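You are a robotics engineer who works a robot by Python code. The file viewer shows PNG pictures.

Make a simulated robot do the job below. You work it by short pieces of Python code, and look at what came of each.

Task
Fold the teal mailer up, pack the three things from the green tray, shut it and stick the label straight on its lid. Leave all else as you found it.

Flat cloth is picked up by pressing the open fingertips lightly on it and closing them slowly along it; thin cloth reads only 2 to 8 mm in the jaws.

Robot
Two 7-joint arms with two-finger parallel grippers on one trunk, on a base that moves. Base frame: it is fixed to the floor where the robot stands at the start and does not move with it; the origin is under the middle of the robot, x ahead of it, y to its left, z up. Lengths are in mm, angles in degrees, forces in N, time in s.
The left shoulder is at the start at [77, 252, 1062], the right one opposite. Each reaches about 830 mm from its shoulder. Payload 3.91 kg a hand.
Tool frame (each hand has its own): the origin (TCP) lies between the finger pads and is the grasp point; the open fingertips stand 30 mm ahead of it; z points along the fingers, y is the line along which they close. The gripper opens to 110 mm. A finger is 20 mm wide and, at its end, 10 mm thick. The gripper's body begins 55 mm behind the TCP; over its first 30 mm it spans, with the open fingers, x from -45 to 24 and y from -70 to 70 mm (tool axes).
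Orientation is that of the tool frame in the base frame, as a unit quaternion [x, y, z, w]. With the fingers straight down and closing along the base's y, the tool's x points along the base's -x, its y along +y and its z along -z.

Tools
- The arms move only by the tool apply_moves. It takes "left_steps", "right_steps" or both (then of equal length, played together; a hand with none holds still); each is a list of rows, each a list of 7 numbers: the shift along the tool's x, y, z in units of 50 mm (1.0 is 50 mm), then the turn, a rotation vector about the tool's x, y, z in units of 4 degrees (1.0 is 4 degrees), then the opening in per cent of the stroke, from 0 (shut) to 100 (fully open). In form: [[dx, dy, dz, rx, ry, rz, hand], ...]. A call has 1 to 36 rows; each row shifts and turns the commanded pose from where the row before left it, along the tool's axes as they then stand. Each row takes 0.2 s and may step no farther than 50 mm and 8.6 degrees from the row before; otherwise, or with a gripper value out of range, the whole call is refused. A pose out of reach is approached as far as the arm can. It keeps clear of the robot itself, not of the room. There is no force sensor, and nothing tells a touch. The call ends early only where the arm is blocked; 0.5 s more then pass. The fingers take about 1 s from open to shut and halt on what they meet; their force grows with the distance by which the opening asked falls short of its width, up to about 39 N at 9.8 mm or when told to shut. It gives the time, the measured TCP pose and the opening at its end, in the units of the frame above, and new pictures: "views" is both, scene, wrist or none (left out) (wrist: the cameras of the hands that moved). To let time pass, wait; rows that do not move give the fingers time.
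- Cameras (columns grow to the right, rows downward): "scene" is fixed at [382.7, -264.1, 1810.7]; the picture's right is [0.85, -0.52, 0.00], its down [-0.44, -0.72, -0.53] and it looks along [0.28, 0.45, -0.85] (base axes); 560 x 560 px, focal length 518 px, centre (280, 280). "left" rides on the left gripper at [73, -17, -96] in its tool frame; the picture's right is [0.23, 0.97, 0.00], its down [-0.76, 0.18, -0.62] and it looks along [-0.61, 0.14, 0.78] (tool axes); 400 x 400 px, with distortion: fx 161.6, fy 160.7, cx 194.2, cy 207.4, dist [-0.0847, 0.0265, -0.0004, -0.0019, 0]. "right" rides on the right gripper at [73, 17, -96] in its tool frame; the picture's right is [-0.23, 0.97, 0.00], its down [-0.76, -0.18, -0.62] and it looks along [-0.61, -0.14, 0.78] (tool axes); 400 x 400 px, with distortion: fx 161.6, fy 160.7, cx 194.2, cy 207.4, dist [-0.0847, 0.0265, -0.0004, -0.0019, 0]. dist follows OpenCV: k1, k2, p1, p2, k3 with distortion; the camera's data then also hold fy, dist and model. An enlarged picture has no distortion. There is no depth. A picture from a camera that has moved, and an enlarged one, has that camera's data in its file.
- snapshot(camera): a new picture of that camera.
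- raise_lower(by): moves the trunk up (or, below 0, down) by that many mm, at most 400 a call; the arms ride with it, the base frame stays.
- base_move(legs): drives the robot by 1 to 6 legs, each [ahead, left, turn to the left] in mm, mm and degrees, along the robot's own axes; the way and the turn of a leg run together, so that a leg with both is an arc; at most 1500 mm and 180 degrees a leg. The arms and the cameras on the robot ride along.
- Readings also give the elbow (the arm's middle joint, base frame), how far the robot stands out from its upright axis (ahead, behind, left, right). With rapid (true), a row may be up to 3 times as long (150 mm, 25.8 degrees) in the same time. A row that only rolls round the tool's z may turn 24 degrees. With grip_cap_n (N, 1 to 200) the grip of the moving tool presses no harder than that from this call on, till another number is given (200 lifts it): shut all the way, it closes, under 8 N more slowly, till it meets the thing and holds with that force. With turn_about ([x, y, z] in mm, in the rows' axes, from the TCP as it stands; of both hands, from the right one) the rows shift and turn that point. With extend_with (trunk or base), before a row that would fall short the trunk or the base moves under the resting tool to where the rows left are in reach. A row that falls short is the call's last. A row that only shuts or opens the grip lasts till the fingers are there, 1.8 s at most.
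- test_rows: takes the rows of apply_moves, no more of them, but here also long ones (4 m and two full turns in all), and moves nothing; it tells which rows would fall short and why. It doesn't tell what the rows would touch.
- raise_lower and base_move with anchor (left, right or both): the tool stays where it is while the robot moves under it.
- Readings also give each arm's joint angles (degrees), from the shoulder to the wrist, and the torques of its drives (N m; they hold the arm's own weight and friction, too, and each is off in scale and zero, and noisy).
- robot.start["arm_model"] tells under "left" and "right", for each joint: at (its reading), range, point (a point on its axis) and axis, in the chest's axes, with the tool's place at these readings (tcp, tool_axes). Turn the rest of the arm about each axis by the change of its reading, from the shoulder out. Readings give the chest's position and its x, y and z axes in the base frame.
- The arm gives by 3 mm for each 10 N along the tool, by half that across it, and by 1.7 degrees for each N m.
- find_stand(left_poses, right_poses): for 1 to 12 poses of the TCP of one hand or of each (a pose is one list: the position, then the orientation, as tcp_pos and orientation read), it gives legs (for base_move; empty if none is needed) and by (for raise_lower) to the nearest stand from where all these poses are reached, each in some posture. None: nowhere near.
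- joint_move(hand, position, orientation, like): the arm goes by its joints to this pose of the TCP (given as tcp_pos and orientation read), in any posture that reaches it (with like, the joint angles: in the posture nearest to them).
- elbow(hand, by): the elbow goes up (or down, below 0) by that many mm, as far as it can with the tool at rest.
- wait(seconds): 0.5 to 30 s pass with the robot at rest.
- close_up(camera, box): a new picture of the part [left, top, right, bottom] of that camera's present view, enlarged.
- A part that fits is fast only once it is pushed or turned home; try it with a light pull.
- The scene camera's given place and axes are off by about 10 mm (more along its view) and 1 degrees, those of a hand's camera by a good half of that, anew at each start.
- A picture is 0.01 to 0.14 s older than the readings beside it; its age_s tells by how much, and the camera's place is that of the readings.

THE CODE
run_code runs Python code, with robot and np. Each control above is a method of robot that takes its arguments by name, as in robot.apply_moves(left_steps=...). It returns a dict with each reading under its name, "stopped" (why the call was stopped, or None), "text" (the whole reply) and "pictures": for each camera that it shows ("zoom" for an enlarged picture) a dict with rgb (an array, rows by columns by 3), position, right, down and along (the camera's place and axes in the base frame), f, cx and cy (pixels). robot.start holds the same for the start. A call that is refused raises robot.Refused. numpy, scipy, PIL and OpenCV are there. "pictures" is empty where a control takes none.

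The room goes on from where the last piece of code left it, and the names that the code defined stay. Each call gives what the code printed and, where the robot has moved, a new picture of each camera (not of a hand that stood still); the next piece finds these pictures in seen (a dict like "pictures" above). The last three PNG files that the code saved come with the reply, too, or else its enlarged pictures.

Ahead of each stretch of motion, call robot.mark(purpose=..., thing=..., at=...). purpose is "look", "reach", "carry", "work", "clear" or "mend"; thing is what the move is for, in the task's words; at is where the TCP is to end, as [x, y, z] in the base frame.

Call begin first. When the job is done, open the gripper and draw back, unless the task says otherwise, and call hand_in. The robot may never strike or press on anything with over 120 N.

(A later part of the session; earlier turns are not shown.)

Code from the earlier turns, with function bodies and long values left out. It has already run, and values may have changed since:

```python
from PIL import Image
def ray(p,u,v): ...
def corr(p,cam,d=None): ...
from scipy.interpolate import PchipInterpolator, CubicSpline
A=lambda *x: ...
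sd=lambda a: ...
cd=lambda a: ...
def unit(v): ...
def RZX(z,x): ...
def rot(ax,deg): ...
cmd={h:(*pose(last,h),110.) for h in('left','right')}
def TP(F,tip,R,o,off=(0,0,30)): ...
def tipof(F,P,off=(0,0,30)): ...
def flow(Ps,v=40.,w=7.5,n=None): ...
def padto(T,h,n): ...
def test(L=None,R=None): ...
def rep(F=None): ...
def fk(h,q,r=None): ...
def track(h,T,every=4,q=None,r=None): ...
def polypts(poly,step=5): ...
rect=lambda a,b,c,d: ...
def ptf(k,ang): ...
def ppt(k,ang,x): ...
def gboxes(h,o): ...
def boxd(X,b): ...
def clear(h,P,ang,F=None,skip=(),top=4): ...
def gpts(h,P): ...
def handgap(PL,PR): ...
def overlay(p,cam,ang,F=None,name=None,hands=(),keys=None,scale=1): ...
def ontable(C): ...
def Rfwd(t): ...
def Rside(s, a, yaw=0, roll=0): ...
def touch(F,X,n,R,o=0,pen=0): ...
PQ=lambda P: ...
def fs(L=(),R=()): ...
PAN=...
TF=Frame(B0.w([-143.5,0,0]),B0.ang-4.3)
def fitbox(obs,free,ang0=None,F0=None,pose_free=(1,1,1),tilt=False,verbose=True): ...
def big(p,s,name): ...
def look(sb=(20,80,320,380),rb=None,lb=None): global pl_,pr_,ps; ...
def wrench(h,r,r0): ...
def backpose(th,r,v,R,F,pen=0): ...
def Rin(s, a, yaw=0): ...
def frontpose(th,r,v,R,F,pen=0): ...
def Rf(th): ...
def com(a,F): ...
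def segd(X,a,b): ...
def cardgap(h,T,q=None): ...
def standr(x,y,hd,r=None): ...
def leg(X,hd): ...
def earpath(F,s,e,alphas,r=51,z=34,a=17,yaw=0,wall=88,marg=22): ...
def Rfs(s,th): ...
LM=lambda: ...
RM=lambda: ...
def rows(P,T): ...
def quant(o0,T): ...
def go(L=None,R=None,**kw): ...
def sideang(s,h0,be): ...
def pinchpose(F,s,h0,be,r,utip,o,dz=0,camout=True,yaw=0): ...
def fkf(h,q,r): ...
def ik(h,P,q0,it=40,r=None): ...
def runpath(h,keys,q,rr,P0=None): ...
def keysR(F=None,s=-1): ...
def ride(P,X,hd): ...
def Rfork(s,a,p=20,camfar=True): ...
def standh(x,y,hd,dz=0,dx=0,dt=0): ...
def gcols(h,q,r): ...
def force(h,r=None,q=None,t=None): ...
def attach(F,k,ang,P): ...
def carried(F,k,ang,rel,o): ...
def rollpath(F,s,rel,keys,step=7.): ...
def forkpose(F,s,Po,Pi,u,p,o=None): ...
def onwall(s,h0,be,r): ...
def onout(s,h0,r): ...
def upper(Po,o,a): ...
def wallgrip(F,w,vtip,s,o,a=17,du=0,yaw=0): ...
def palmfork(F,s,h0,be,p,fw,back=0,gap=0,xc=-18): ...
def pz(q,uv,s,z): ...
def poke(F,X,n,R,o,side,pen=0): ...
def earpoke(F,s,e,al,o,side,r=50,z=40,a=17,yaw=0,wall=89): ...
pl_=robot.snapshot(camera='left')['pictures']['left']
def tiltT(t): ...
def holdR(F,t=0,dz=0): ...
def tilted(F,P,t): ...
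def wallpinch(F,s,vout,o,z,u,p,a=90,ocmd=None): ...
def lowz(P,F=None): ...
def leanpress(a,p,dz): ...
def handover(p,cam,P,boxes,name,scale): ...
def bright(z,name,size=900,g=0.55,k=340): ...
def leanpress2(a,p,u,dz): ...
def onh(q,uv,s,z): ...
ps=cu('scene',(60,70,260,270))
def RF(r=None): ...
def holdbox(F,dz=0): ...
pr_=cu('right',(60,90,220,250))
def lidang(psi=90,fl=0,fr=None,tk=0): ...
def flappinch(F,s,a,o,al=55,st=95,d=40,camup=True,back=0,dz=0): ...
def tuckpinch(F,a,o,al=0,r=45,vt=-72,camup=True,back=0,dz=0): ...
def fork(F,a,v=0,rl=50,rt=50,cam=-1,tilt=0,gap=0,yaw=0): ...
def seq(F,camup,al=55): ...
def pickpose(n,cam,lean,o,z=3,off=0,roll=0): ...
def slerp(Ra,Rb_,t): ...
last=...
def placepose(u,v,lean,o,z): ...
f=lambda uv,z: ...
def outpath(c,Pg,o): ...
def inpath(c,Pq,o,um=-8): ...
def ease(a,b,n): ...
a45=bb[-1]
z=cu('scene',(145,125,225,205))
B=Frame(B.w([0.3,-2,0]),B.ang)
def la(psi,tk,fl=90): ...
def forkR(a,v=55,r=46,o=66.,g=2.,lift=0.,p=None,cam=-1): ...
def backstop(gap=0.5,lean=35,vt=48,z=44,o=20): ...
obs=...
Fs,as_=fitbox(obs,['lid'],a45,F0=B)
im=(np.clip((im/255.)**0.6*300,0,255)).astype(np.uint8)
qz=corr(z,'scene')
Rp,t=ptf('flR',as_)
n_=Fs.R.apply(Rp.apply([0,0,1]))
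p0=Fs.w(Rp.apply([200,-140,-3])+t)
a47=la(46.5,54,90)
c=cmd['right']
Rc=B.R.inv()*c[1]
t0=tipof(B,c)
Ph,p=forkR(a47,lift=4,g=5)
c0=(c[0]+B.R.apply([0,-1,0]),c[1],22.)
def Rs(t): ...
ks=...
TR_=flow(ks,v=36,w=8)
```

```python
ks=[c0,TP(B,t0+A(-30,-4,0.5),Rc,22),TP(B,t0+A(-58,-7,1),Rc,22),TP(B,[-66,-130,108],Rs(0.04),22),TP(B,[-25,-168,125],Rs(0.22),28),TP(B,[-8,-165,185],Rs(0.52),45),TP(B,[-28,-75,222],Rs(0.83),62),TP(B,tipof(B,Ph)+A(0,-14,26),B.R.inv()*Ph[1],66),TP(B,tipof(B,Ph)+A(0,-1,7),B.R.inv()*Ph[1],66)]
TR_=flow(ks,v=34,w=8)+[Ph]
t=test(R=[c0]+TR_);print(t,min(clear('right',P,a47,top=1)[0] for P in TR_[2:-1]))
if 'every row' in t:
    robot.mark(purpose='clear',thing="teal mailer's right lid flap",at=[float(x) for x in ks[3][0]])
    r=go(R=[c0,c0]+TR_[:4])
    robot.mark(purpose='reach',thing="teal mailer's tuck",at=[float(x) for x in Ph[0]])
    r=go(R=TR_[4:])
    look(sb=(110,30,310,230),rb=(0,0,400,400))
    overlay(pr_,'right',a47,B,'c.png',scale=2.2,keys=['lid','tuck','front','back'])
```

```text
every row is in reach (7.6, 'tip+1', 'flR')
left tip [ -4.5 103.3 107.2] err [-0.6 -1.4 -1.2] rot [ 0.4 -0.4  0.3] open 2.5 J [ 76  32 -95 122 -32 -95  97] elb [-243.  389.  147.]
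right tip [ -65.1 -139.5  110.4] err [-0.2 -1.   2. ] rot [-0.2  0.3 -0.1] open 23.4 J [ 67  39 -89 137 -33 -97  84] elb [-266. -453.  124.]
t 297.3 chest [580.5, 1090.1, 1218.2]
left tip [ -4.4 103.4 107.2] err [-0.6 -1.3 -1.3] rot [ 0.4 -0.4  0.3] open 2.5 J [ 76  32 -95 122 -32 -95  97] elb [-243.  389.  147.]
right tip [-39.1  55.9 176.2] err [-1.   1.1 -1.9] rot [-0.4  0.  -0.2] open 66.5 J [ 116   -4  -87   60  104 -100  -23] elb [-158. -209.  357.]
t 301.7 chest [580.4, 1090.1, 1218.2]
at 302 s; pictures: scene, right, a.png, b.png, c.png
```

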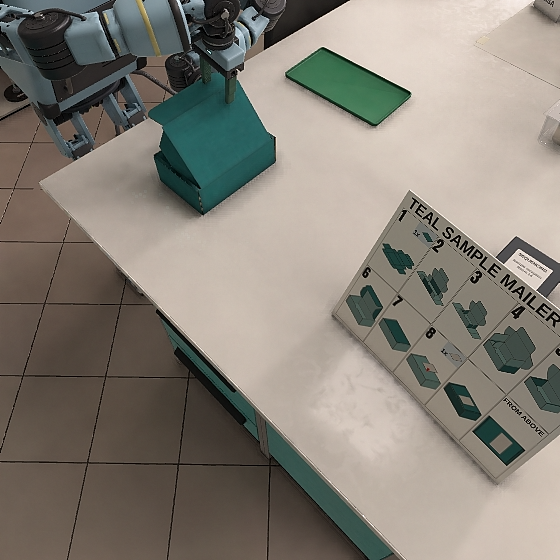

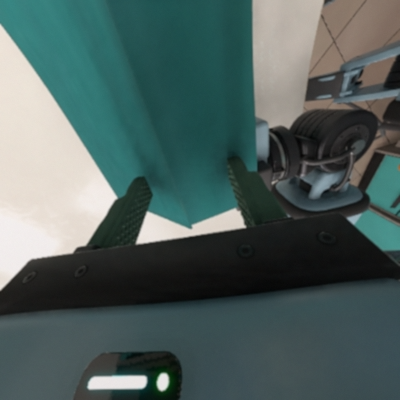

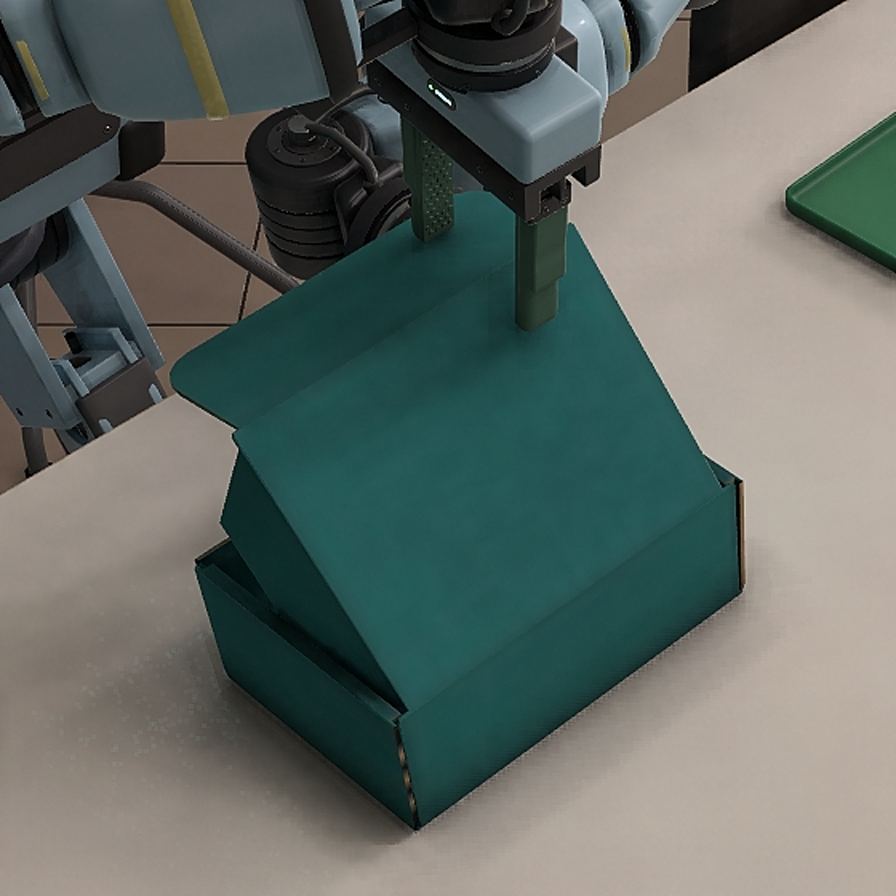

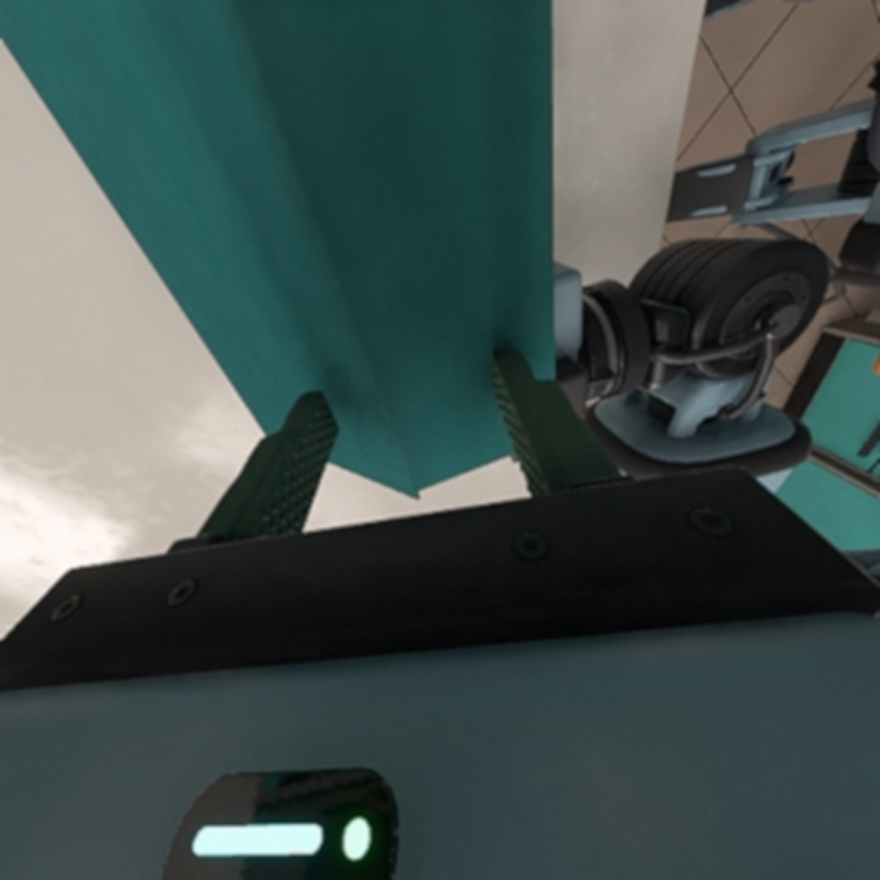

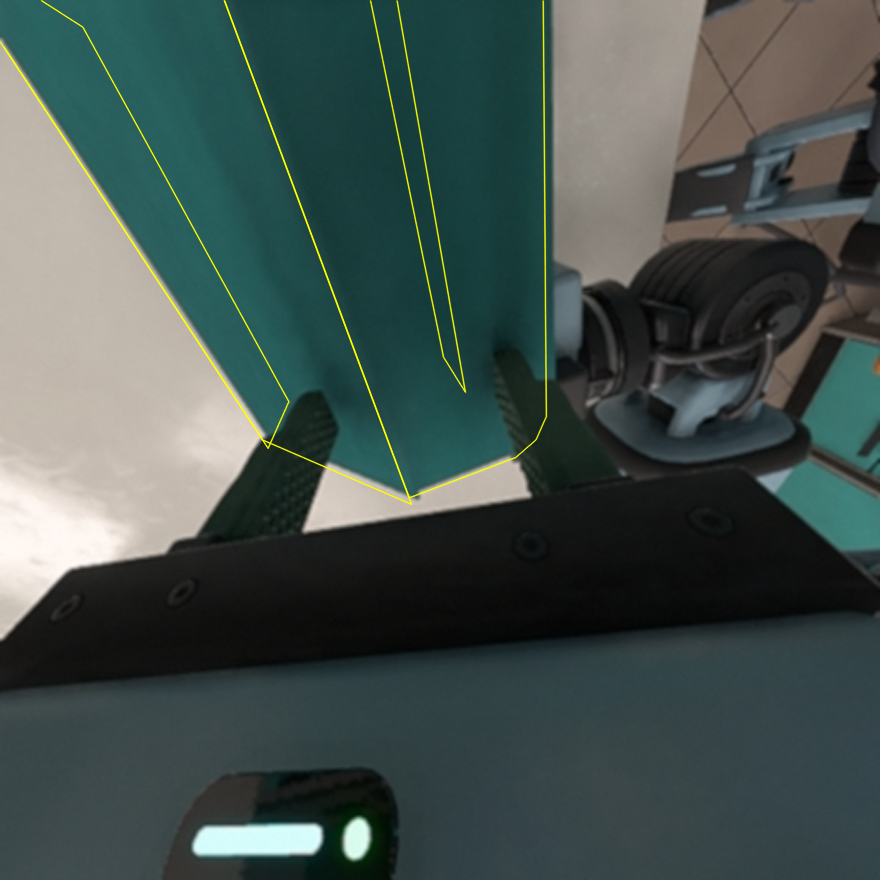

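```python
def backstop(gap=0.5,lean=35,vt=50,z=44,o=20,yaw=-3): return TP(B,[78.6+10+gap,vt,z],Rin(1,lean,yaw),o)
Pb=backstop(5);print((B.R.inv()*Pb[1]).apply([0,0,1]).round(2))
c=cmd['left'];Rc=B.R.inv()*c[1];t0=tipof(B,c)
def Rs(t): return B.R.inv()*slerp(c[1],Pb[1],t)
c0=(c[0],c[1],22.)
ks=[c0,TP(B,t0+A(-30,4,0.5),Rc,22),TP(B,t0+A(-58,7,1),Rc,22),TP(B,[-66,132,108],Rs(0.04),22),TP(B,[-25,168,108],Rs(0.25),22),TP(B,[55,168,100],Rs(0.7),20),TP(B,[100,125,88],Rs(0.95),20),TP(B,[98,70,56],Rs(1),20),Pb]
TL_=flow(ks,v=36,w=8)
for P in TL_: print(tipof(B,P).round(0),clear('left',P,a47,top=2),handgap(P,cmd['right']))
track('left',TL_,every=2)
print(test(L=[c0]+TL_))
```

```text
[-0.04 -0.82 -0.57]
[-27. 108. 109.] [(7.6, 'tip-1', 'flL'), (9.0, 'fing+1', 'flL')] (34.9, 'tip+1')
[-53. 110. 109.] [(5.1, 'tip-1', 'flL'), (13.7, 'tip+1', 'flL')] (56.2, 'tip+1')
[-66. 127. 108.] [(10.1, 'tip-1', 'flL'), (21.0, 'tip-1', 'outL')] (66.2, 'tip+1')
[-60. 145. 107.] [(17.4, 'tip-1', 'flL'), (22.5, 'tip-1', 'outL')] (58.6, 'tip+1')
[-46. 158. 108.] [(27.8, 'tip-1', 'flL'), (28.9, 'body', 'tuck')] (53.9, 'tip+1')
[-31. 166. 109.] [(23.7, 'body', 'tuck'), (35.6, 'fing-1', 'flL')] (56.9, 'tip+1')
[-18. 170. 107.] [(26.0, 'body', 'tuck'), (39.3, 'tip-1', 'outL')] (62.8, 'tip+1')
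[ -6. 173. 105.] [(30.7, 'body', 'tuck'), (41.8, 'tip-1', 'outL')] (70.0, 'tip+1')
[  7. 175. 103.] [(37.6, 'body', 'tuck'), (44.1, 'tip-1', 'outL')] (75.4, 'body')
[ 20. 175. 102.] [(44.6, 'body', 'tuck'), (45.6, 'tip-1', 'outL')] (77.6, 'body')
[ 33. 174. 101.] [(46.3, 'tip-1', 'outL'), (46.3, 'tip-1', 'spL')] (80.1, 'body')
[ 45. 172. 100.] [(45.8, 'tip-1', 'outL'), (45.8, 'tip-1', 'spL')] (81.8, 'body')
[ 58. 167. 100.] [(42.2, 'tip-1', 'flL'), (42.2, 'tip-1', 'lid')] (83.2, 'body')
[ 72. 158.  98.] [(35.7, 'tip-1', 'flL'), (35.7, 'tip-1', 'lid')] (82.5, 'body')
[ 87. 145.  95.] [(29.5, 'tip-1', 'outL'), (29.7, 'tip-1', 'spL')] (81.3, 'body')
[ 97. 132.  91.] [(22.5, 'tip-1', 'outL'), (22.7, 'tip+1', 'outL')] (80.2, 'body')
[101. 118.  84.] [(15.4, 'tip+1', 'outL'), (15.6, 'tip+1', 'back')] (81.3, 'body')
[101.  93.  70.] [(11.9, 'tip-1', 'back'), (11.9, 'tip-1', 'lid')] (81.2, 'body')
[98. 69. 56.] [(8.1, 'tip-1', 'back'), (8.2, 'tip-1', 'lid')] (79.8, 'fing-1')
[94. 50. 44.] [(4.2, 'tip-1', 'back'), (4.8, 'fing-1', 'back')] (71.0, 'tip-1')
l 0 [ 73.  34. -94. 126. -35. -97.  96.] err 0.0 elbow [-255.  399.  141.] wrist [-246.   91.  116.]
l 2 [ 67.  39. -91. 135. -37. -97.  92.] err 0.0 elbow [-288.  425.  127.] wrist [-286.  117.  125.]
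l 4 [ 71.  51. -85. 139. -19. -81.  97.] err 0.0 elbow [-311.  479.  172.] wrist [-259.  174.  162.]
l 6 [ 77.  59. -81. 135.   4. -63.  96.] err 0.0 elbow [-324.  506.  213.] wrist [-213.  218.  196.]
l 8 [ 85.  62. -81. 126.  30. -46.  86.] err 0.0 elbow [-325.  516.  243.] wrist [-160.  256.  221.]
l 10 [ 95.  60. -87. 113.  66. -35.  61.] err 0.0 elbow [-309.  510.  269.] wrist [-97. 288. 238.]
l 12 [ 97.  53. -86.  96. 103. -40.  31.] err 0.0 elbow [-278.  488.  269.] wrist [-28. 308. 245.]
l 14 [ 95.  42. -81.  74. 122. -56.  15.] err 0.0 elbow [-234.  438.  254.] wrist [ 46. 309. 237.]
l 16 [ 94.  30. -79.  53. 130. -70.   7.] err 0.0 elbow [-198.  379.  243.] wrist [ 97. 294. 216.]
l 18 [ 92.  22. -79.  46. 131. -70.   5.] err 0.0 elbow [-185.  337.  226.] wrist [107. 249. 182.]
l 19 [ 91.  21. -80.  47. 131. -68.   6.] err 0.0 elbow [-185.  330.  219.] wrist [103. 230. 170.]
every row is in reach
at 302 s; pictures: scene
```

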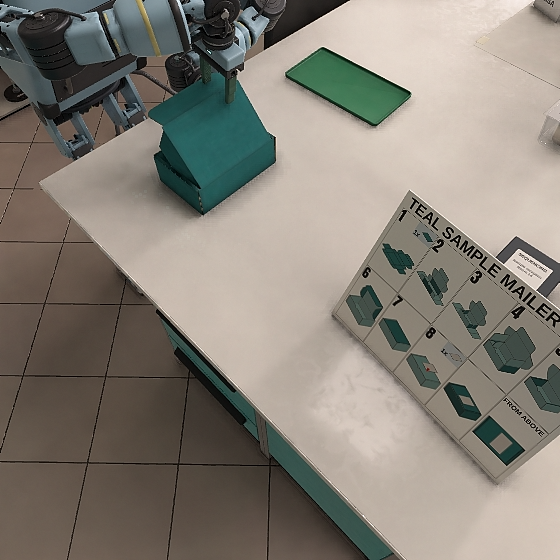

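```python
chair=np.array([TF.w([u,v,z]) for u,z in((855,40),(857,90),(880,125),(930,152),(1000,155),(1080,150)) for v in(390,425)])
def Rzx(z,x): return RZX(unit(A(z)),x)
ks=[c0,TP(B,t0+A(-30,4,0.5),Rc,22),TP(B,t0+A(-58,7,1),Rc,22),TP(B,[-64,134,110],Rzx([1,0.04,-0.14],[0,0,-1]),22),TP(B,[-20,178,122],Rzx([0.76,0,-0.65],[-0.65,0,-0.76]),22),TP(B,[58,168,112],Rzx([0.3,-0.45,-0.84],[-1,0,-0.3]),20),TP(B,[101,125,90],Rzx([0.,-0.76,-0.65],[-1,0,0]),20),TP(B,[98,70,56],B.R.inv()*Pb[1],20),Pb]
TL_=flow(ks,v=36,w=8);qq=A(last['left_joint angles'])
for P in TL_:
    qq,e,pts=ik('left',P,qq,20)
    print(tipof(B,P).round(0),clear('left',P,a47,top=1),handgap(P,cmd['right'])[0],qq.round(0),round(e),B.l(pts[3]).round(0),np.linalg.norm(chair-pts[3],axis=1).min().round())
print(test(L=[c0]+TL_))
```

```text
[-28. 108. 109.] [(7.5, 'tip-1', 'flL')] 35.4 [ 72.  34. -93. 126. -35. -97.  95.] 0 [-258.  399.  137.] 152.0
[-56. 111. 109.] [(5.1, 'tip-1', 'flL')] 58.4 [ 67.  35. -91. 131. -40. -98.  91.] 0 [-276.  403.  118.] 136.0
[-65. 123. 109.] [(8.7, 'tip-1', 'flL')] 64.1 [ 65.  38. -88. 135. -37. -97.  86.] 0 [-290.  419.  118.] 116.0
[-62. 141. 111.] [(13.5, 'tip-1', 'flL')] 55.3 [ 66.  42. -85. 139. -27. -94.  84.] 0 [-296.  440.  135.] 101.0
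[-55. 153. 114.] [(24.3, 'tip-1', 'flL')] 42.6 [ 68.  45. -79. 140. -14. -93.  82.] 3 [-296.  453.  150.] 100.0
[-45. 164. 118.] [(14.4, 'body', 'tuck')] 35.2 [ 71.  47. -75. 140.   0. -92.  79.] 0 [-292.  462.  169.] 103.0
[-33. 172. 122.] [(7.8, 'body', 'tuck')] 33.8 [ 75.  48. -70. 138.  14. -91.  76.] 0 [-286.  466.  186.] 110.0
[-21. 177. 122.] [(6.5, 'body', 'tuck')] 17.5 [ 78.  48. -67. 133.  27. -90.  73.] 0 [-279.  466.  199.] 121.0
[ -9. 179. 120.] [(11.8, 'body', 'tuck')] 21.3 [ 79.  49. -64. 129.  37. -84.  69.] 0 [-281.  472.  207.] 121.0
[  6. 179. 118.] [(19.3, 'body', 'tuck')] 30.1 [ 80.  50. -61. 122.  48. -79.  63.] 0 [-281.  474.  213.] 124.0
[ 22. 178. 116.] [(27.6, 'body', 'tuck')] 40.7 [ 81.  49. -60. 115.  58. -75.  57.] 0 [-276.  471.  216.] 130.0
[ 38. 175. 114.] [(31.3, 'body', 'lid')] 46.1 [ 82.  47. -58. 106.  68. -74.  49.] 0 [-267.  463.  218.] 140.0
[ 53. 170. 113.] [(41.8, 'body', 'lid')] 48.8 [ 84.  44. -57.  97.  77. -74.  42.] 0 [-254.  450.  218.] 154.0
[ 65. 164. 111.] [(39.9, 'tip-1', 'flL')] 56.9 [ 84.  40. -56.  88.  85. -75.  35.] 0 [-242.  435.  216.] 169.0
[ 79. 155. 107.] [(35.9, 'tip-1', 'flL')] 60.9 [ 84.  36. -55.  78.  91. -76.  30.] 0 [-230.  417.  212.] 186.0
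[ 90. 144. 101.] [(32.9, 'tip-1', 'flL')] 64.4 [ 85.  32. -54.  69.  96. -78.  25.] 0 [-217.  396.  209.] 207.0
[ 98. 132.  95.] [(25.0, 'tip+1', 'outL')] 71.1 [ 85.  28. -52.  59. 101. -81.  20.] 0 [-206.  373.  207.] 228.0
[102. 120.  86.] [(16.4, 'tip+1', 'outL')] 78.3 [ 85.  24. -51.  51. 104. -83.  16.] 0 [-198.  353.  204.] 245.0
[102.  95.  71.] [(12.5, 'tip-1', 'back')] 79.8 [ 84.  21. -51.  48. 105. -81.  13.] 0 [-194.  335.  196.] 255.0
[98. 70. 56.] [(8.2, 'tip-1', 'back')] 80.0 [ 82.  18. -51.  46. 105. -80.  11.] 0 [-193.  320.  186.] 264.0
[94. 50. 44.] [(4.2, 'tip-1', 'back')] 71.0 [ 81.  16. -51.  47. 105. -78.  11.] 0 [-195.  312.  178.] 267.0
every row is in reach
at 302 s; pictures: scene
```

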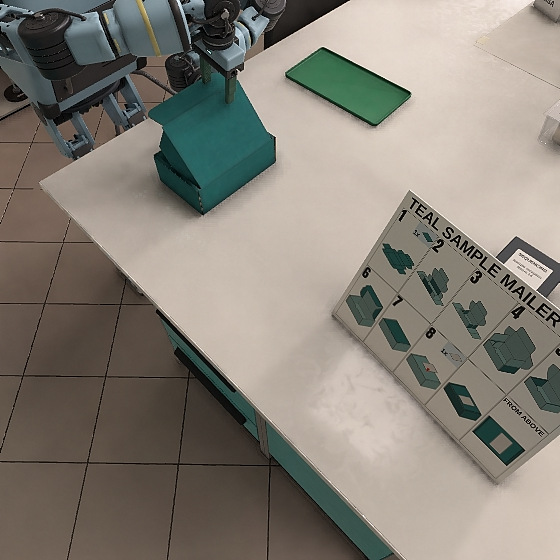

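```python
ks[4]=TP(B,[-16,185,120],Rzx([0.77,0,-0.63],[-0.63,0,-0.77]),22);ks[5]=TP(B,[60,172,112],Rzx([0.3,-0.45,-0.84],[-1,0,-0.3]),20)
TL_=flow(ks,v=34,w=8)
t=test(L=[c0]+TL_);print(t,min(clear('left',P,a47,top=1)[0] for P in TL_[2:-2]),min(handgap(P,cmd['right']) for P in TL_))
if 'every row' in t:
    robot.mark(purpose='clear',thing="teal mailer's left lid flap",at=[float(x) for x in ks[3][0]])
    r=go(L=[c0,c0]+TL_[:4])
    robot.mark(purpose='reach',thing="teal mailer's back wall, to steady the box",at=[float(x) for x in Pb[0]])
    r=go(L=TL_[4:])
    look(sb=(110,30,310,230),rb=(0,0,400,400),lb=(0,0,400,400))
    overlay(pr_,'right',a47,B,'b.png',scale=2.2,keys=['lid','tuck'])
    overlay(pl_,'left',a47,B,'c.png',scale=2.2,keys=['lid','tuck','outL','flL','back'])
```

```text
every row is in reach (8.6, 'tip-1', 'flL') (26.3, 'body')
left tip [-63.8 137.8 106.1] err [-0.7  0.3 -4.1] rot [0.  0.1 0.1] open 22.1 J [ 75  42 -96 138 -27 -98  91] elb [-270.  437.  162.]
right tip [-38.5  56.9 178.5] err [-0.4  2.1  0.4] rot [-0.4  0.  -0.2] open 66.6 J [ 116   -4  -87   60  104 -100  -23] elb [-158. -209.  357.]
t 303.6 chest [580.6, 1089.9, 1217.9]
left tip [92.6 48.5 41.1] err [-1.  -1.6 -2.7] rot [0.4 0.  0.1] open 22.1 J [ 84  19 -62  47 114 -73  10] elb [-189.  321.  190.]
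right tip [-38.4  56.7 178.5] err [-0.3  1.9  0.4] rot [-0.4  0.  -0.2] open 66.5 J [ 116   -4  -87   60  104 -100  -23] elb [-158. -209.  357.]
t 307.7 chest [579.2, 1089.1, 1218.4]
at 308 s; pictures: scene, left, a.png, b.png, c.png
```

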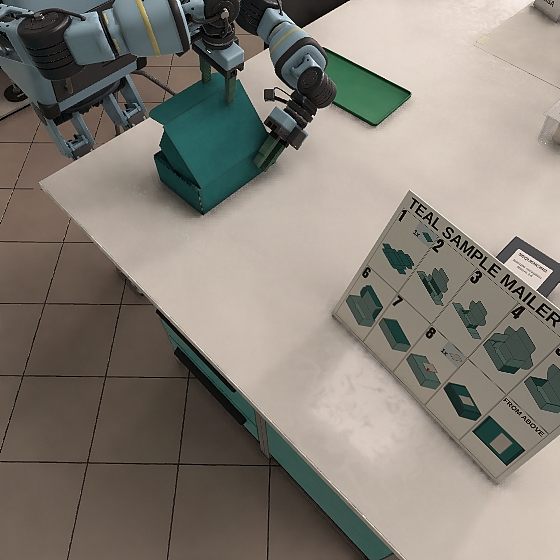

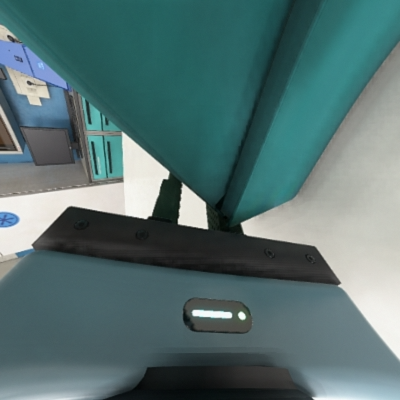

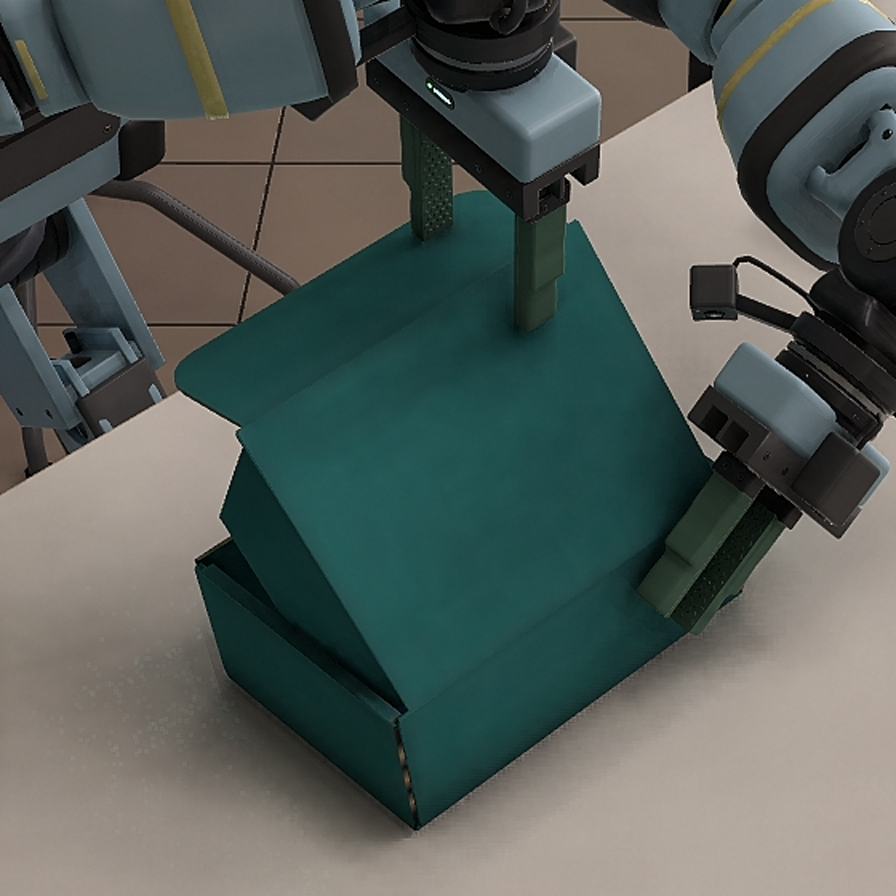

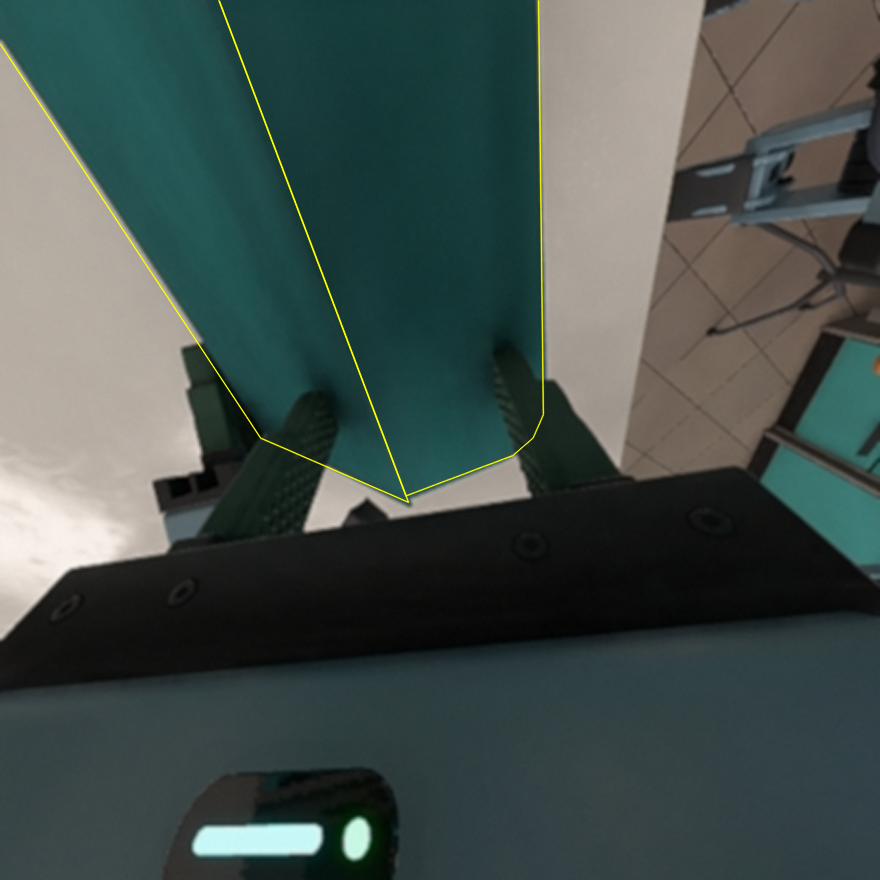

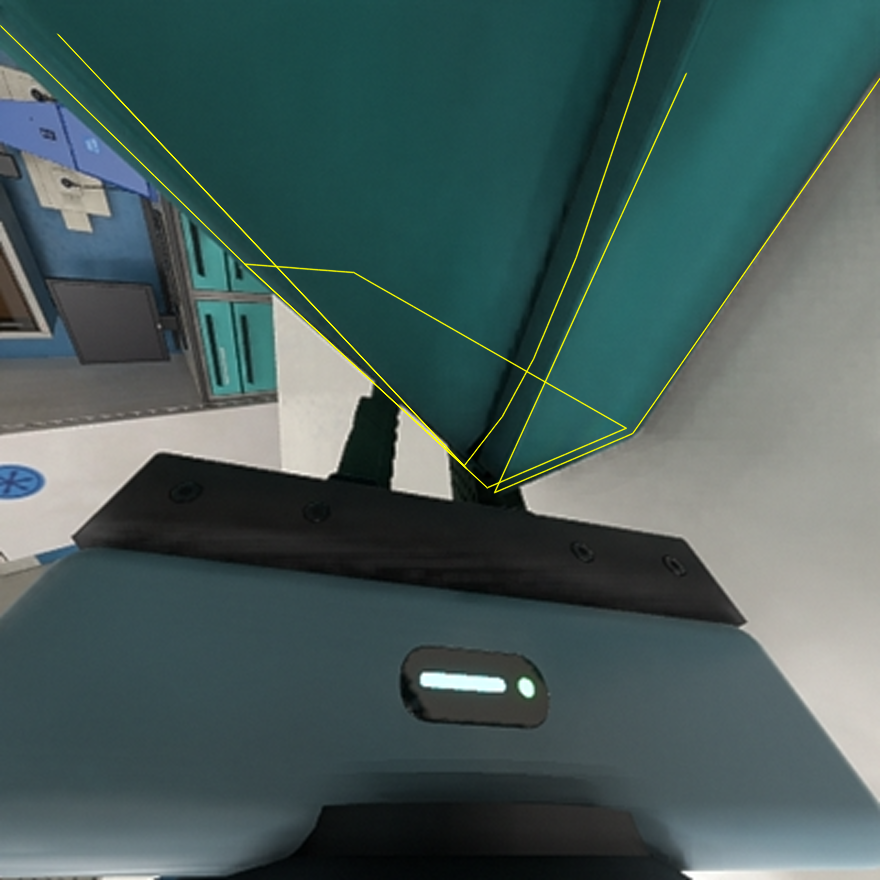

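```python
keys=A([(46.5,54),(46.2,70),(45.5,85),(43.5,99),(39,107),(34,109.5)])
d=np.r_[0,np.cumsum(np.abs(np.diff(keys[:,1]))+2*np.abs(np.diff(keys[:,0])))];f=PchipInterpolator(d,keys)
st=f(ease(0,d[-1],13))
TR_=[forkR(la(p_,t_),lift=0.5,g=1.5)[0] for p_,t_ in st]
TR_=[forkR(la(46.5,54),lift=1,g=2)[0]]+TR_
Pb=backstop(1.2);Pb=(Pb[0],Pb[1],cmd['left'][2])
print([tipof(B,P).round(0).tolist() for P in TR_]);t=test(L=[Pb]*len(TR_),R=TR_);print(t)
if 'every row' in t:
    robot.mark(purpose='work',thing="teal mailer's tuck",at=[float(x) for x in TR_[-1][0]])
    r=go(L=[Pb]*len(TR_),R=TR_);print(force('left'),force('right'))
    a34=la(*st[-1])
    look(sb=(120,70,280,230),rb=(0,0,400,400))
    overlay(pr_,'right',a34,B,'b.png',scale=2.2,keys=['lid','tuck','front'])
    overlay(ps,'scene',a34,B,'c.png',scale=1.6,keys=['lid','tuck','front','flR'])
```

```text
[[-38.0, 55.0, 174.0], [-37.0, 55.0, 172.0], [-36.0, 55.0, 169.0], [-35.0, 55.0, 166.0], [-33.0, 55.0, 162.0], [-31.0, 55.0, 158.0], [-29.0, 55.0, 153.0], [-26.0, 55.0, 148.0], [-25.0, 55.0, 144.0], [-24.0, 55.0, 139.0], [-24.0, 55.0, 134.0], [-24.0, 55.0, 129.0], [-25.0, 55.0, 125.0], [-26.0, 55.0, 122.0]]
every row is in reach
left tip [88.7 49.4 42.1] err [-1.1 -0.7 -1.7] rot [ 0.5 -0.1  0. ] open 22.1 J [ 84  20 -62  50 114 -73  11] elb [-195.  329.  188.]
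right tip [-27.1  54.1 123.1] err [-0.6 -0.8  1.6] rot [-0.1  0.4  0.1] open 65.9 J [116   2 -95  81  88 -85  -9] elb [-150. -244.  348.]
t 310.9 chest [579.9, 1090.3, 1217.3]
(array([ 2.1, -0.5, -4.5]), array([ 3.3 , -0.35, -0.71,  1.59,  0.04, -0.2 ,  0.21])) (array([-5.3, -0.8,  4.2]), array([-0.88,  0.89, -1.53, -1.55, -0.96,  0.05, -0.08]))
at 311 s; pictures: scene, right, left, a.png, b.png, c.png
```

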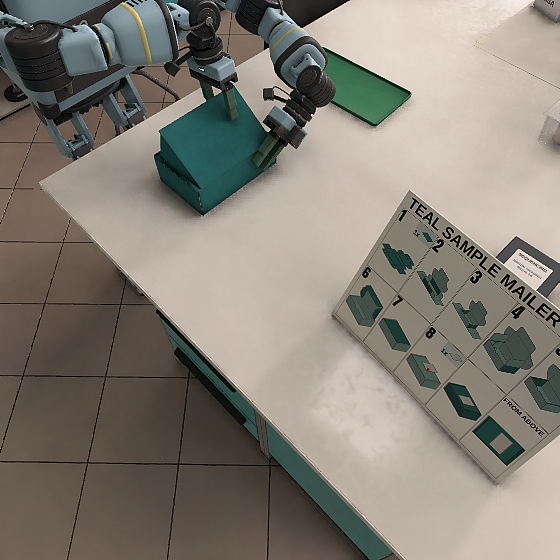

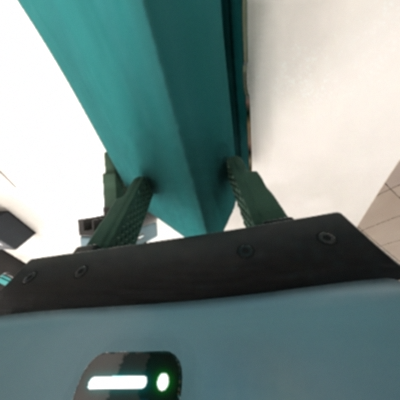

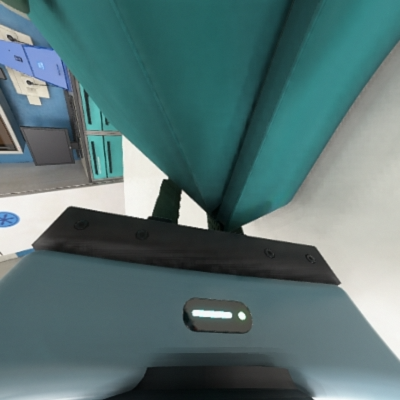

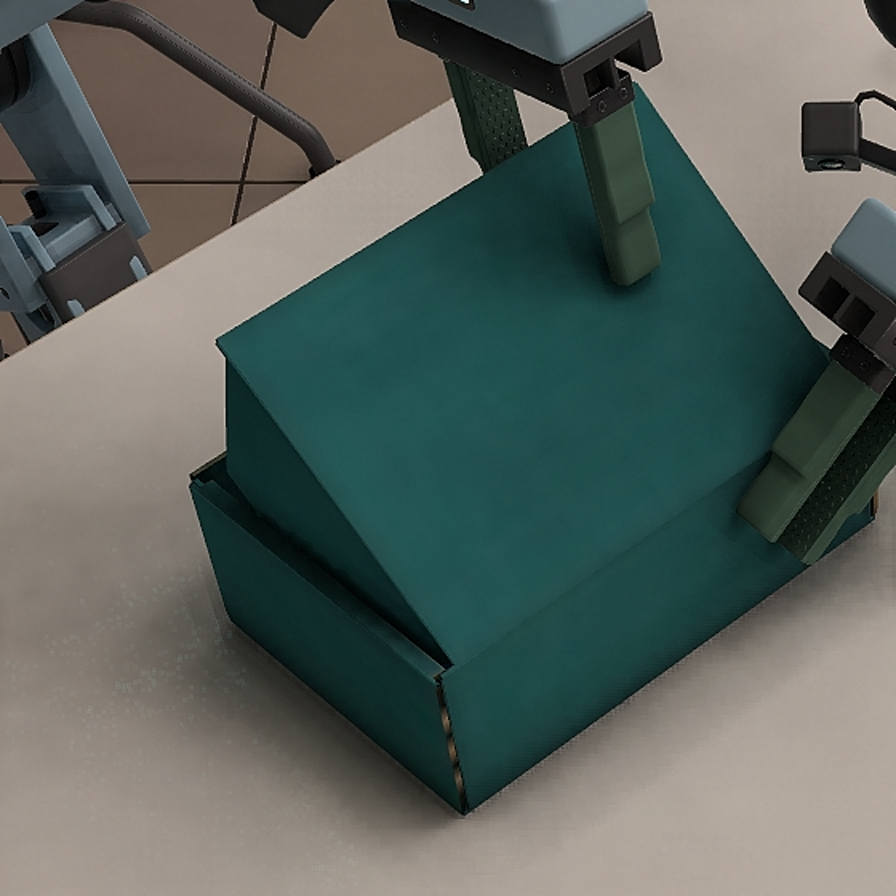

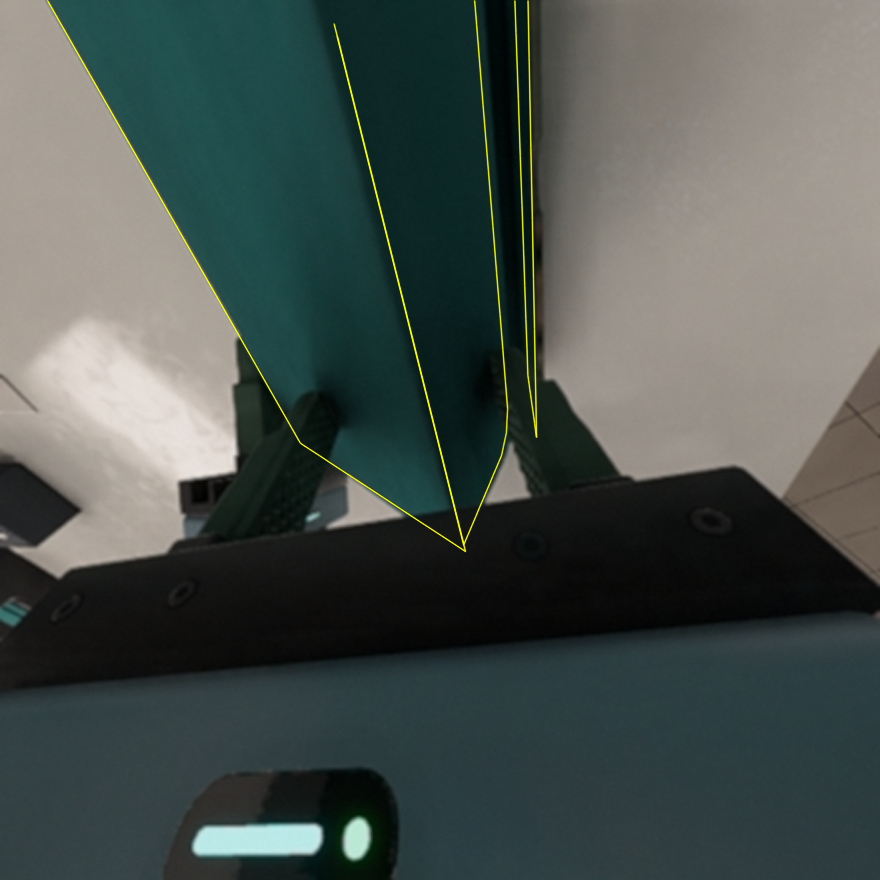

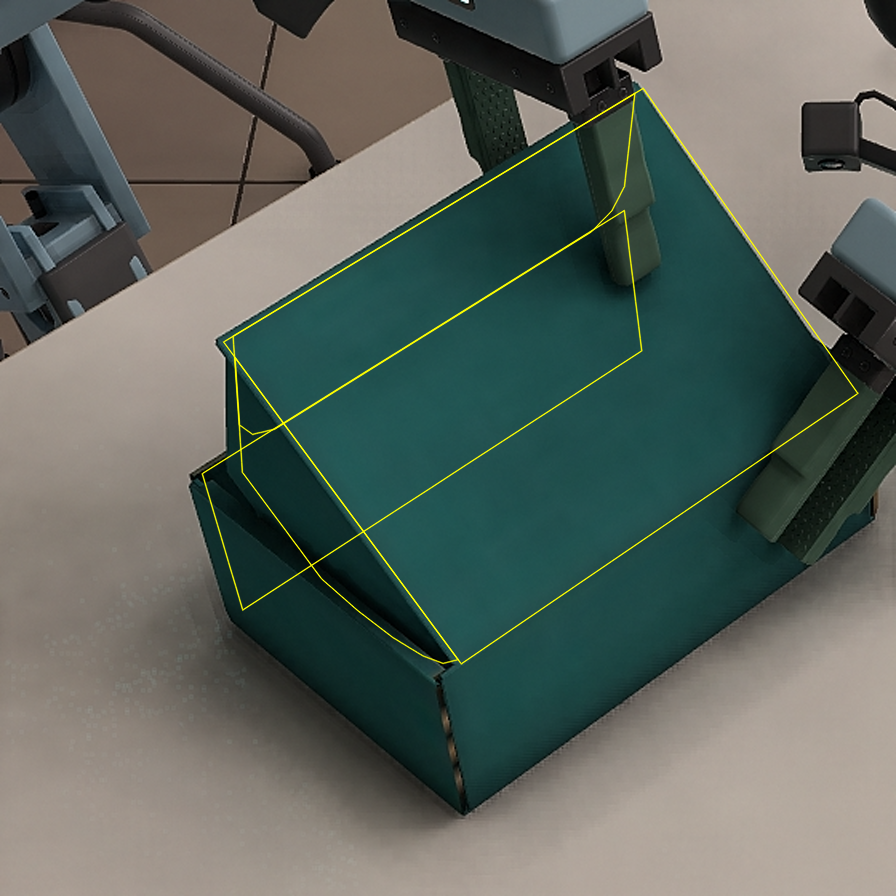

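```python
keys=A([(34,109.5),(28,109),(22.5,104)])
d=np.r_[0,np.cumsum(np.abs(np.diff(keys[:,0])))];f=PchipInterpolator(d,keys)
st=f(ease(0,d[-1],6))
TR_=[forkR(la(p_,t_),lift=0.5,g=1.5)[0] for p_,t_ in st]
robot.mark(purpose='work',thing="teal mailer's lid and tuck",at=[float(x) for x in TR_[-1][0]])
r=go(R=TR_);print(force('left'),force('right'))
a22=la(*st[-1])
look(sb=(120,70,280,230),rb=(150,20,330,200))
bright(pr_,'b.png',880,g=0.45,k=380)
overlay(pr_,'right',a22,B,'c.png',scale=2.2,keys=['lid','tuck','front'])
```

```text
left tip [88.8 49.2 42.1] err [-1.  -1.  -1.7] rot [ 0.5  0.  -0.1] open 22.1 J [ 84  20 -62  50 114 -73  11] elb [-195.  329.  188.]
right tip [-38.3  53.3 102.1] err [-0.1 -1.6  1. ] rot [-0.1  0.2 -0.1] open 65.9 J [ 116    3 -100   94   74  -82    6] elb [-150. -249.  351.]
t 312.3 chest [579.7, 1090.1, 1217.3]
(array([ 1.6, -0.5, -4.6]), array([ 3.6 , -0.28, -0.61,  1.5 ,  0.02, -0.11,  0.2 ])) (array([-3. , -1.1,  2. ]), array([ 0.03,  0.16, -0.9 , -0.79, -0.51,  0.17,  0.06]))
at 312 s; pictures: scene, right, a.png, b.png, c.png
```

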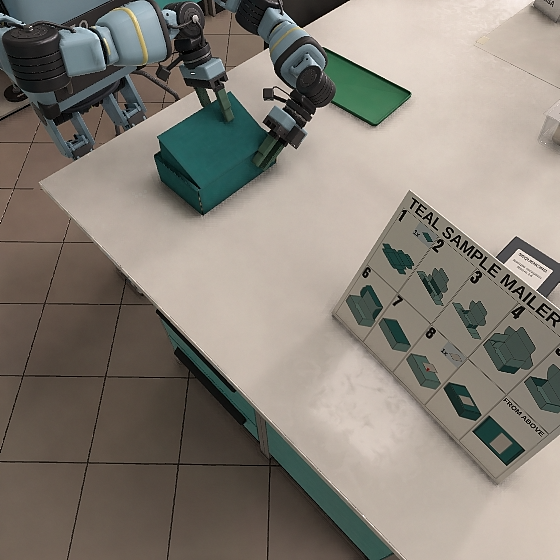

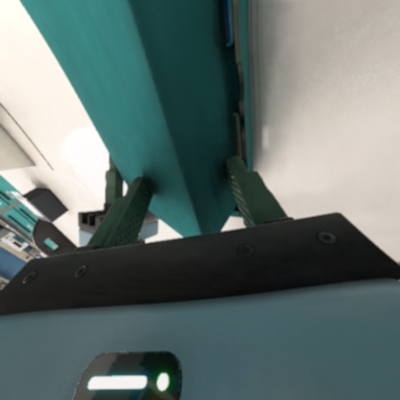

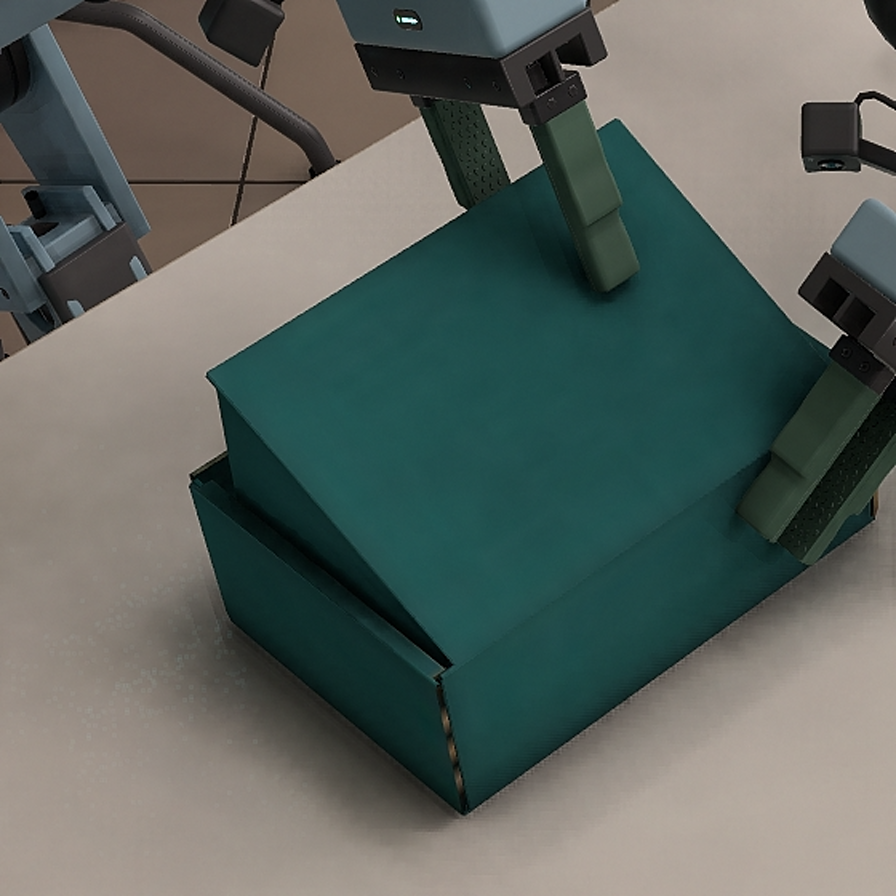

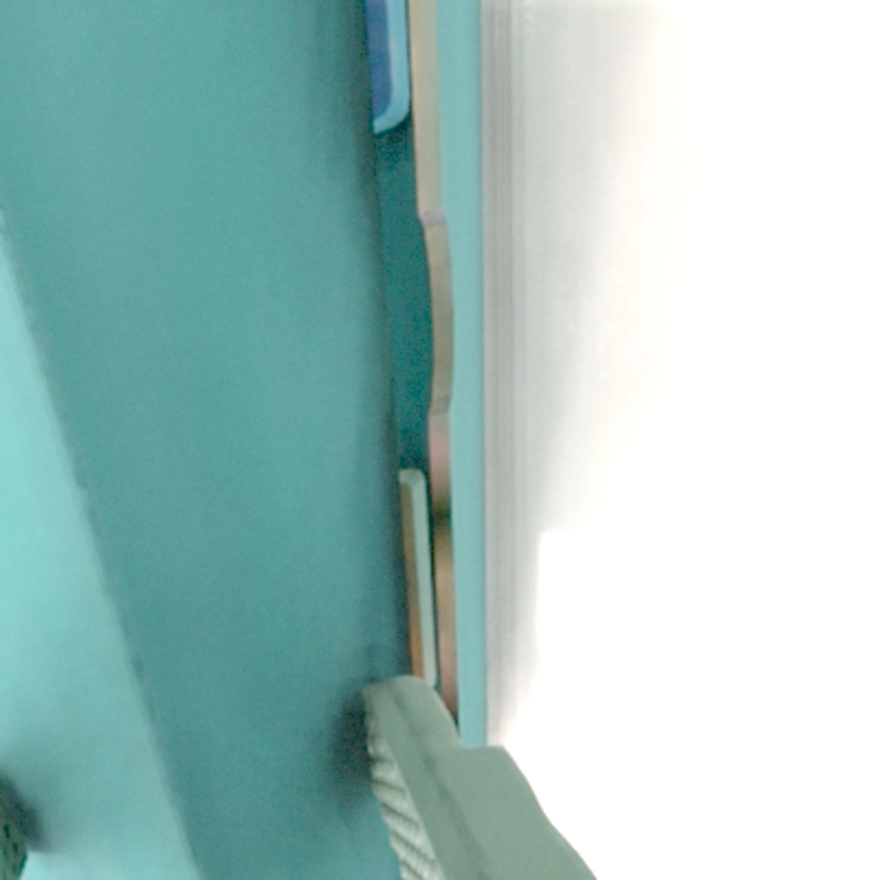

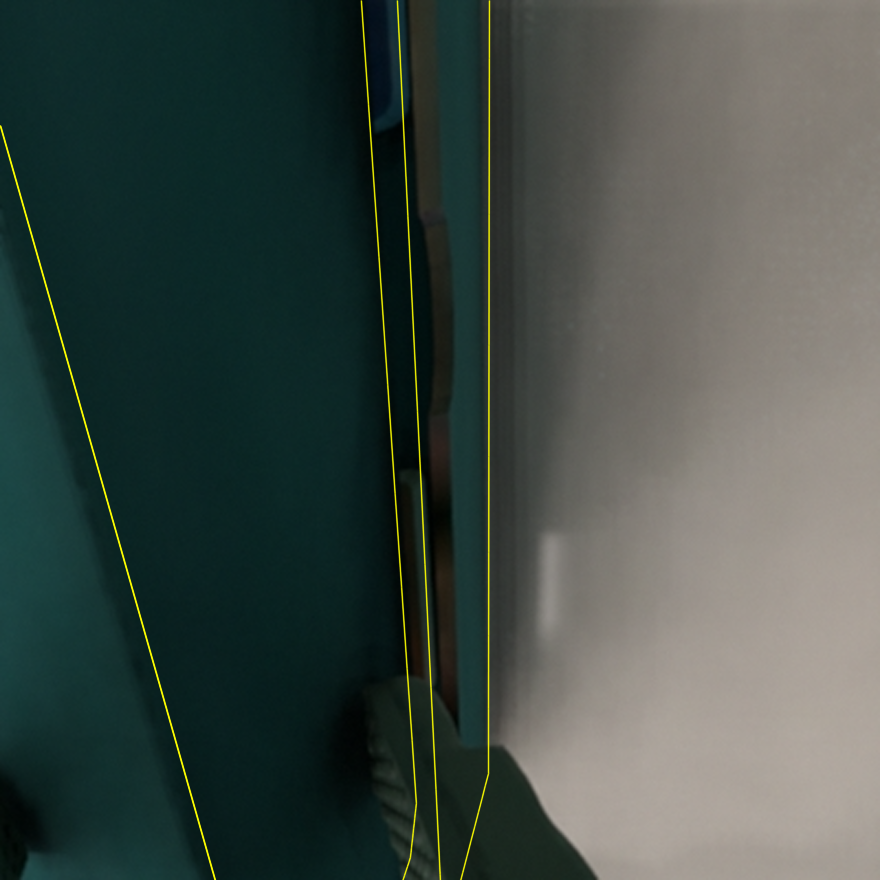

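```python
def presspose(psi,p,o,s=93,v=55,g=0.):
    F=ppt('lid',la(psi,90),[153.5+s,v,-3-g]);return TP(B,F-o/2*A(cd(p),0,sd(p)),RZX([sd(p),0,-cd(p)],[0,-1,0]),o)
print(tipof(B,presspose(22.5,24.5,66,g=1.5)),tipof(B,cmd['right']))
seqp=[(22,23,70,1.2),(21.5,21,74,1),(20.5,19,78,.7),(19,17,82,.4),(16.5,15.5,86,0),(13,15,86,0),(9,15,86,0),(5,15,86,0),(2,15,86,0),(-0.5,15,86,0),(-2,15,86,0)]
TR_=[presspose(a,p,o,g=g) for a,p,o,g in seqp]
for x,P in zip(seqp,TR_): print(x,clear('right',P,dict(la(x[0],90+0.45*x[0]),front=86.5),top=2,skip=[('tip-1','lid')]),handgap(cmd['left'],P)[0])
t=test(R=TR_);print(t)
if 'every row' in t:
    robot.mark(purpose='work',thing="teal mailer's lid",at=[float(x) for x in TR_[-1][0]])
    r=go(R=TR_);print(force('left'),force('right'))
    look(sb=(130,80,290,240),rb=(0,0,400,400),lb=(0,0,400,400))
    bright(pr_,'b.png',880,g=0.55,k=340)
```

```text
[-36.95  55.   100.65] [-38.05  55.   101.19]
(22, 23, 70, 1.2) [(1.5, 'tip+1', 'tuck'), (4.7, 'tip+1', 'front')] 61.7
(21.5, 21, 74, 1) [(5.8, 'tip+1', 'tuck'), (6.5, 'tip+1', 'front')] 61.7
(20.5, 19, 78, 0.7) [(7.8, 'tip+1', 'front'), (10.8, 'tip+1', 'tuck')] 61.8
(19, 17, 82, 0.4) [(9.4, 'tip+1', 'front'), (16.1, 'tip+1', 'tuck')] 61.7
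(16.5, 15.5, 86, 0) [(12.5, 'tip+1', 'front'), (21.5, 'tip+1', 'tuck')] 61.0
(13, 15, 86, 0) [(13.3, 'tip+1', 'front'), (22.8, 'tip+1', 'tuck')] 56.6
(9, 15, 86, 0) [(15.0, 'tip+1', 'front'), (23.9, 'tip+1', 'tuck')] 51.5
(5, 15, 86, 0) [(16.3, 'tip+1', 'front'), (25.0, 'tip+1', 'tuck')] 46.5
(2, 15, 86, 0) [(17.0, 'tip+1', 'front'), (24.4, 'fing+1', 'front')] 42.8
(-0.5, 15, 86, 0) [(17.3, 'tip+1', 'front'), (23.4, 'fing+1', 'front')] 39.9
(-2, 15, 86, 0) [(17.5, 'tip+1', 'front'), (23.1, 'fing+1', 'front')] 38.2
every row is in reach
left tip [88.8 49.2 42. ] err [-1.  -1.  -1.8] rot [ 0.5  0.  -0.1] open 22.1 J [ 84  20 -62  50 114 -73  12] elb [-192.  326.  189.]
right tip [-57.6  53.5  65. ] err [-1.  -1.3  1.9] rot [-0.3 -0.1 -0.3] open 86.0 J [ 112    2 -100   91   79  -81    2] elb [-147. -248.  330.]
t 314.8 chest [579.8, 1088.8, 1216.2]
(array([ 0.7, -0.2, -4.4]), array([ 3.67, -0.33, -0.47,  1.25, -0.  ,  0.  ,  0.19])) (array([-0.6, -1.2,  3.8]), array([-1.22, -0.59, -1.24,  0.12, -0.03,  0.31, -0.03]))
at 315 s; pictures: scene, right, a.png, c.png, b.png
```

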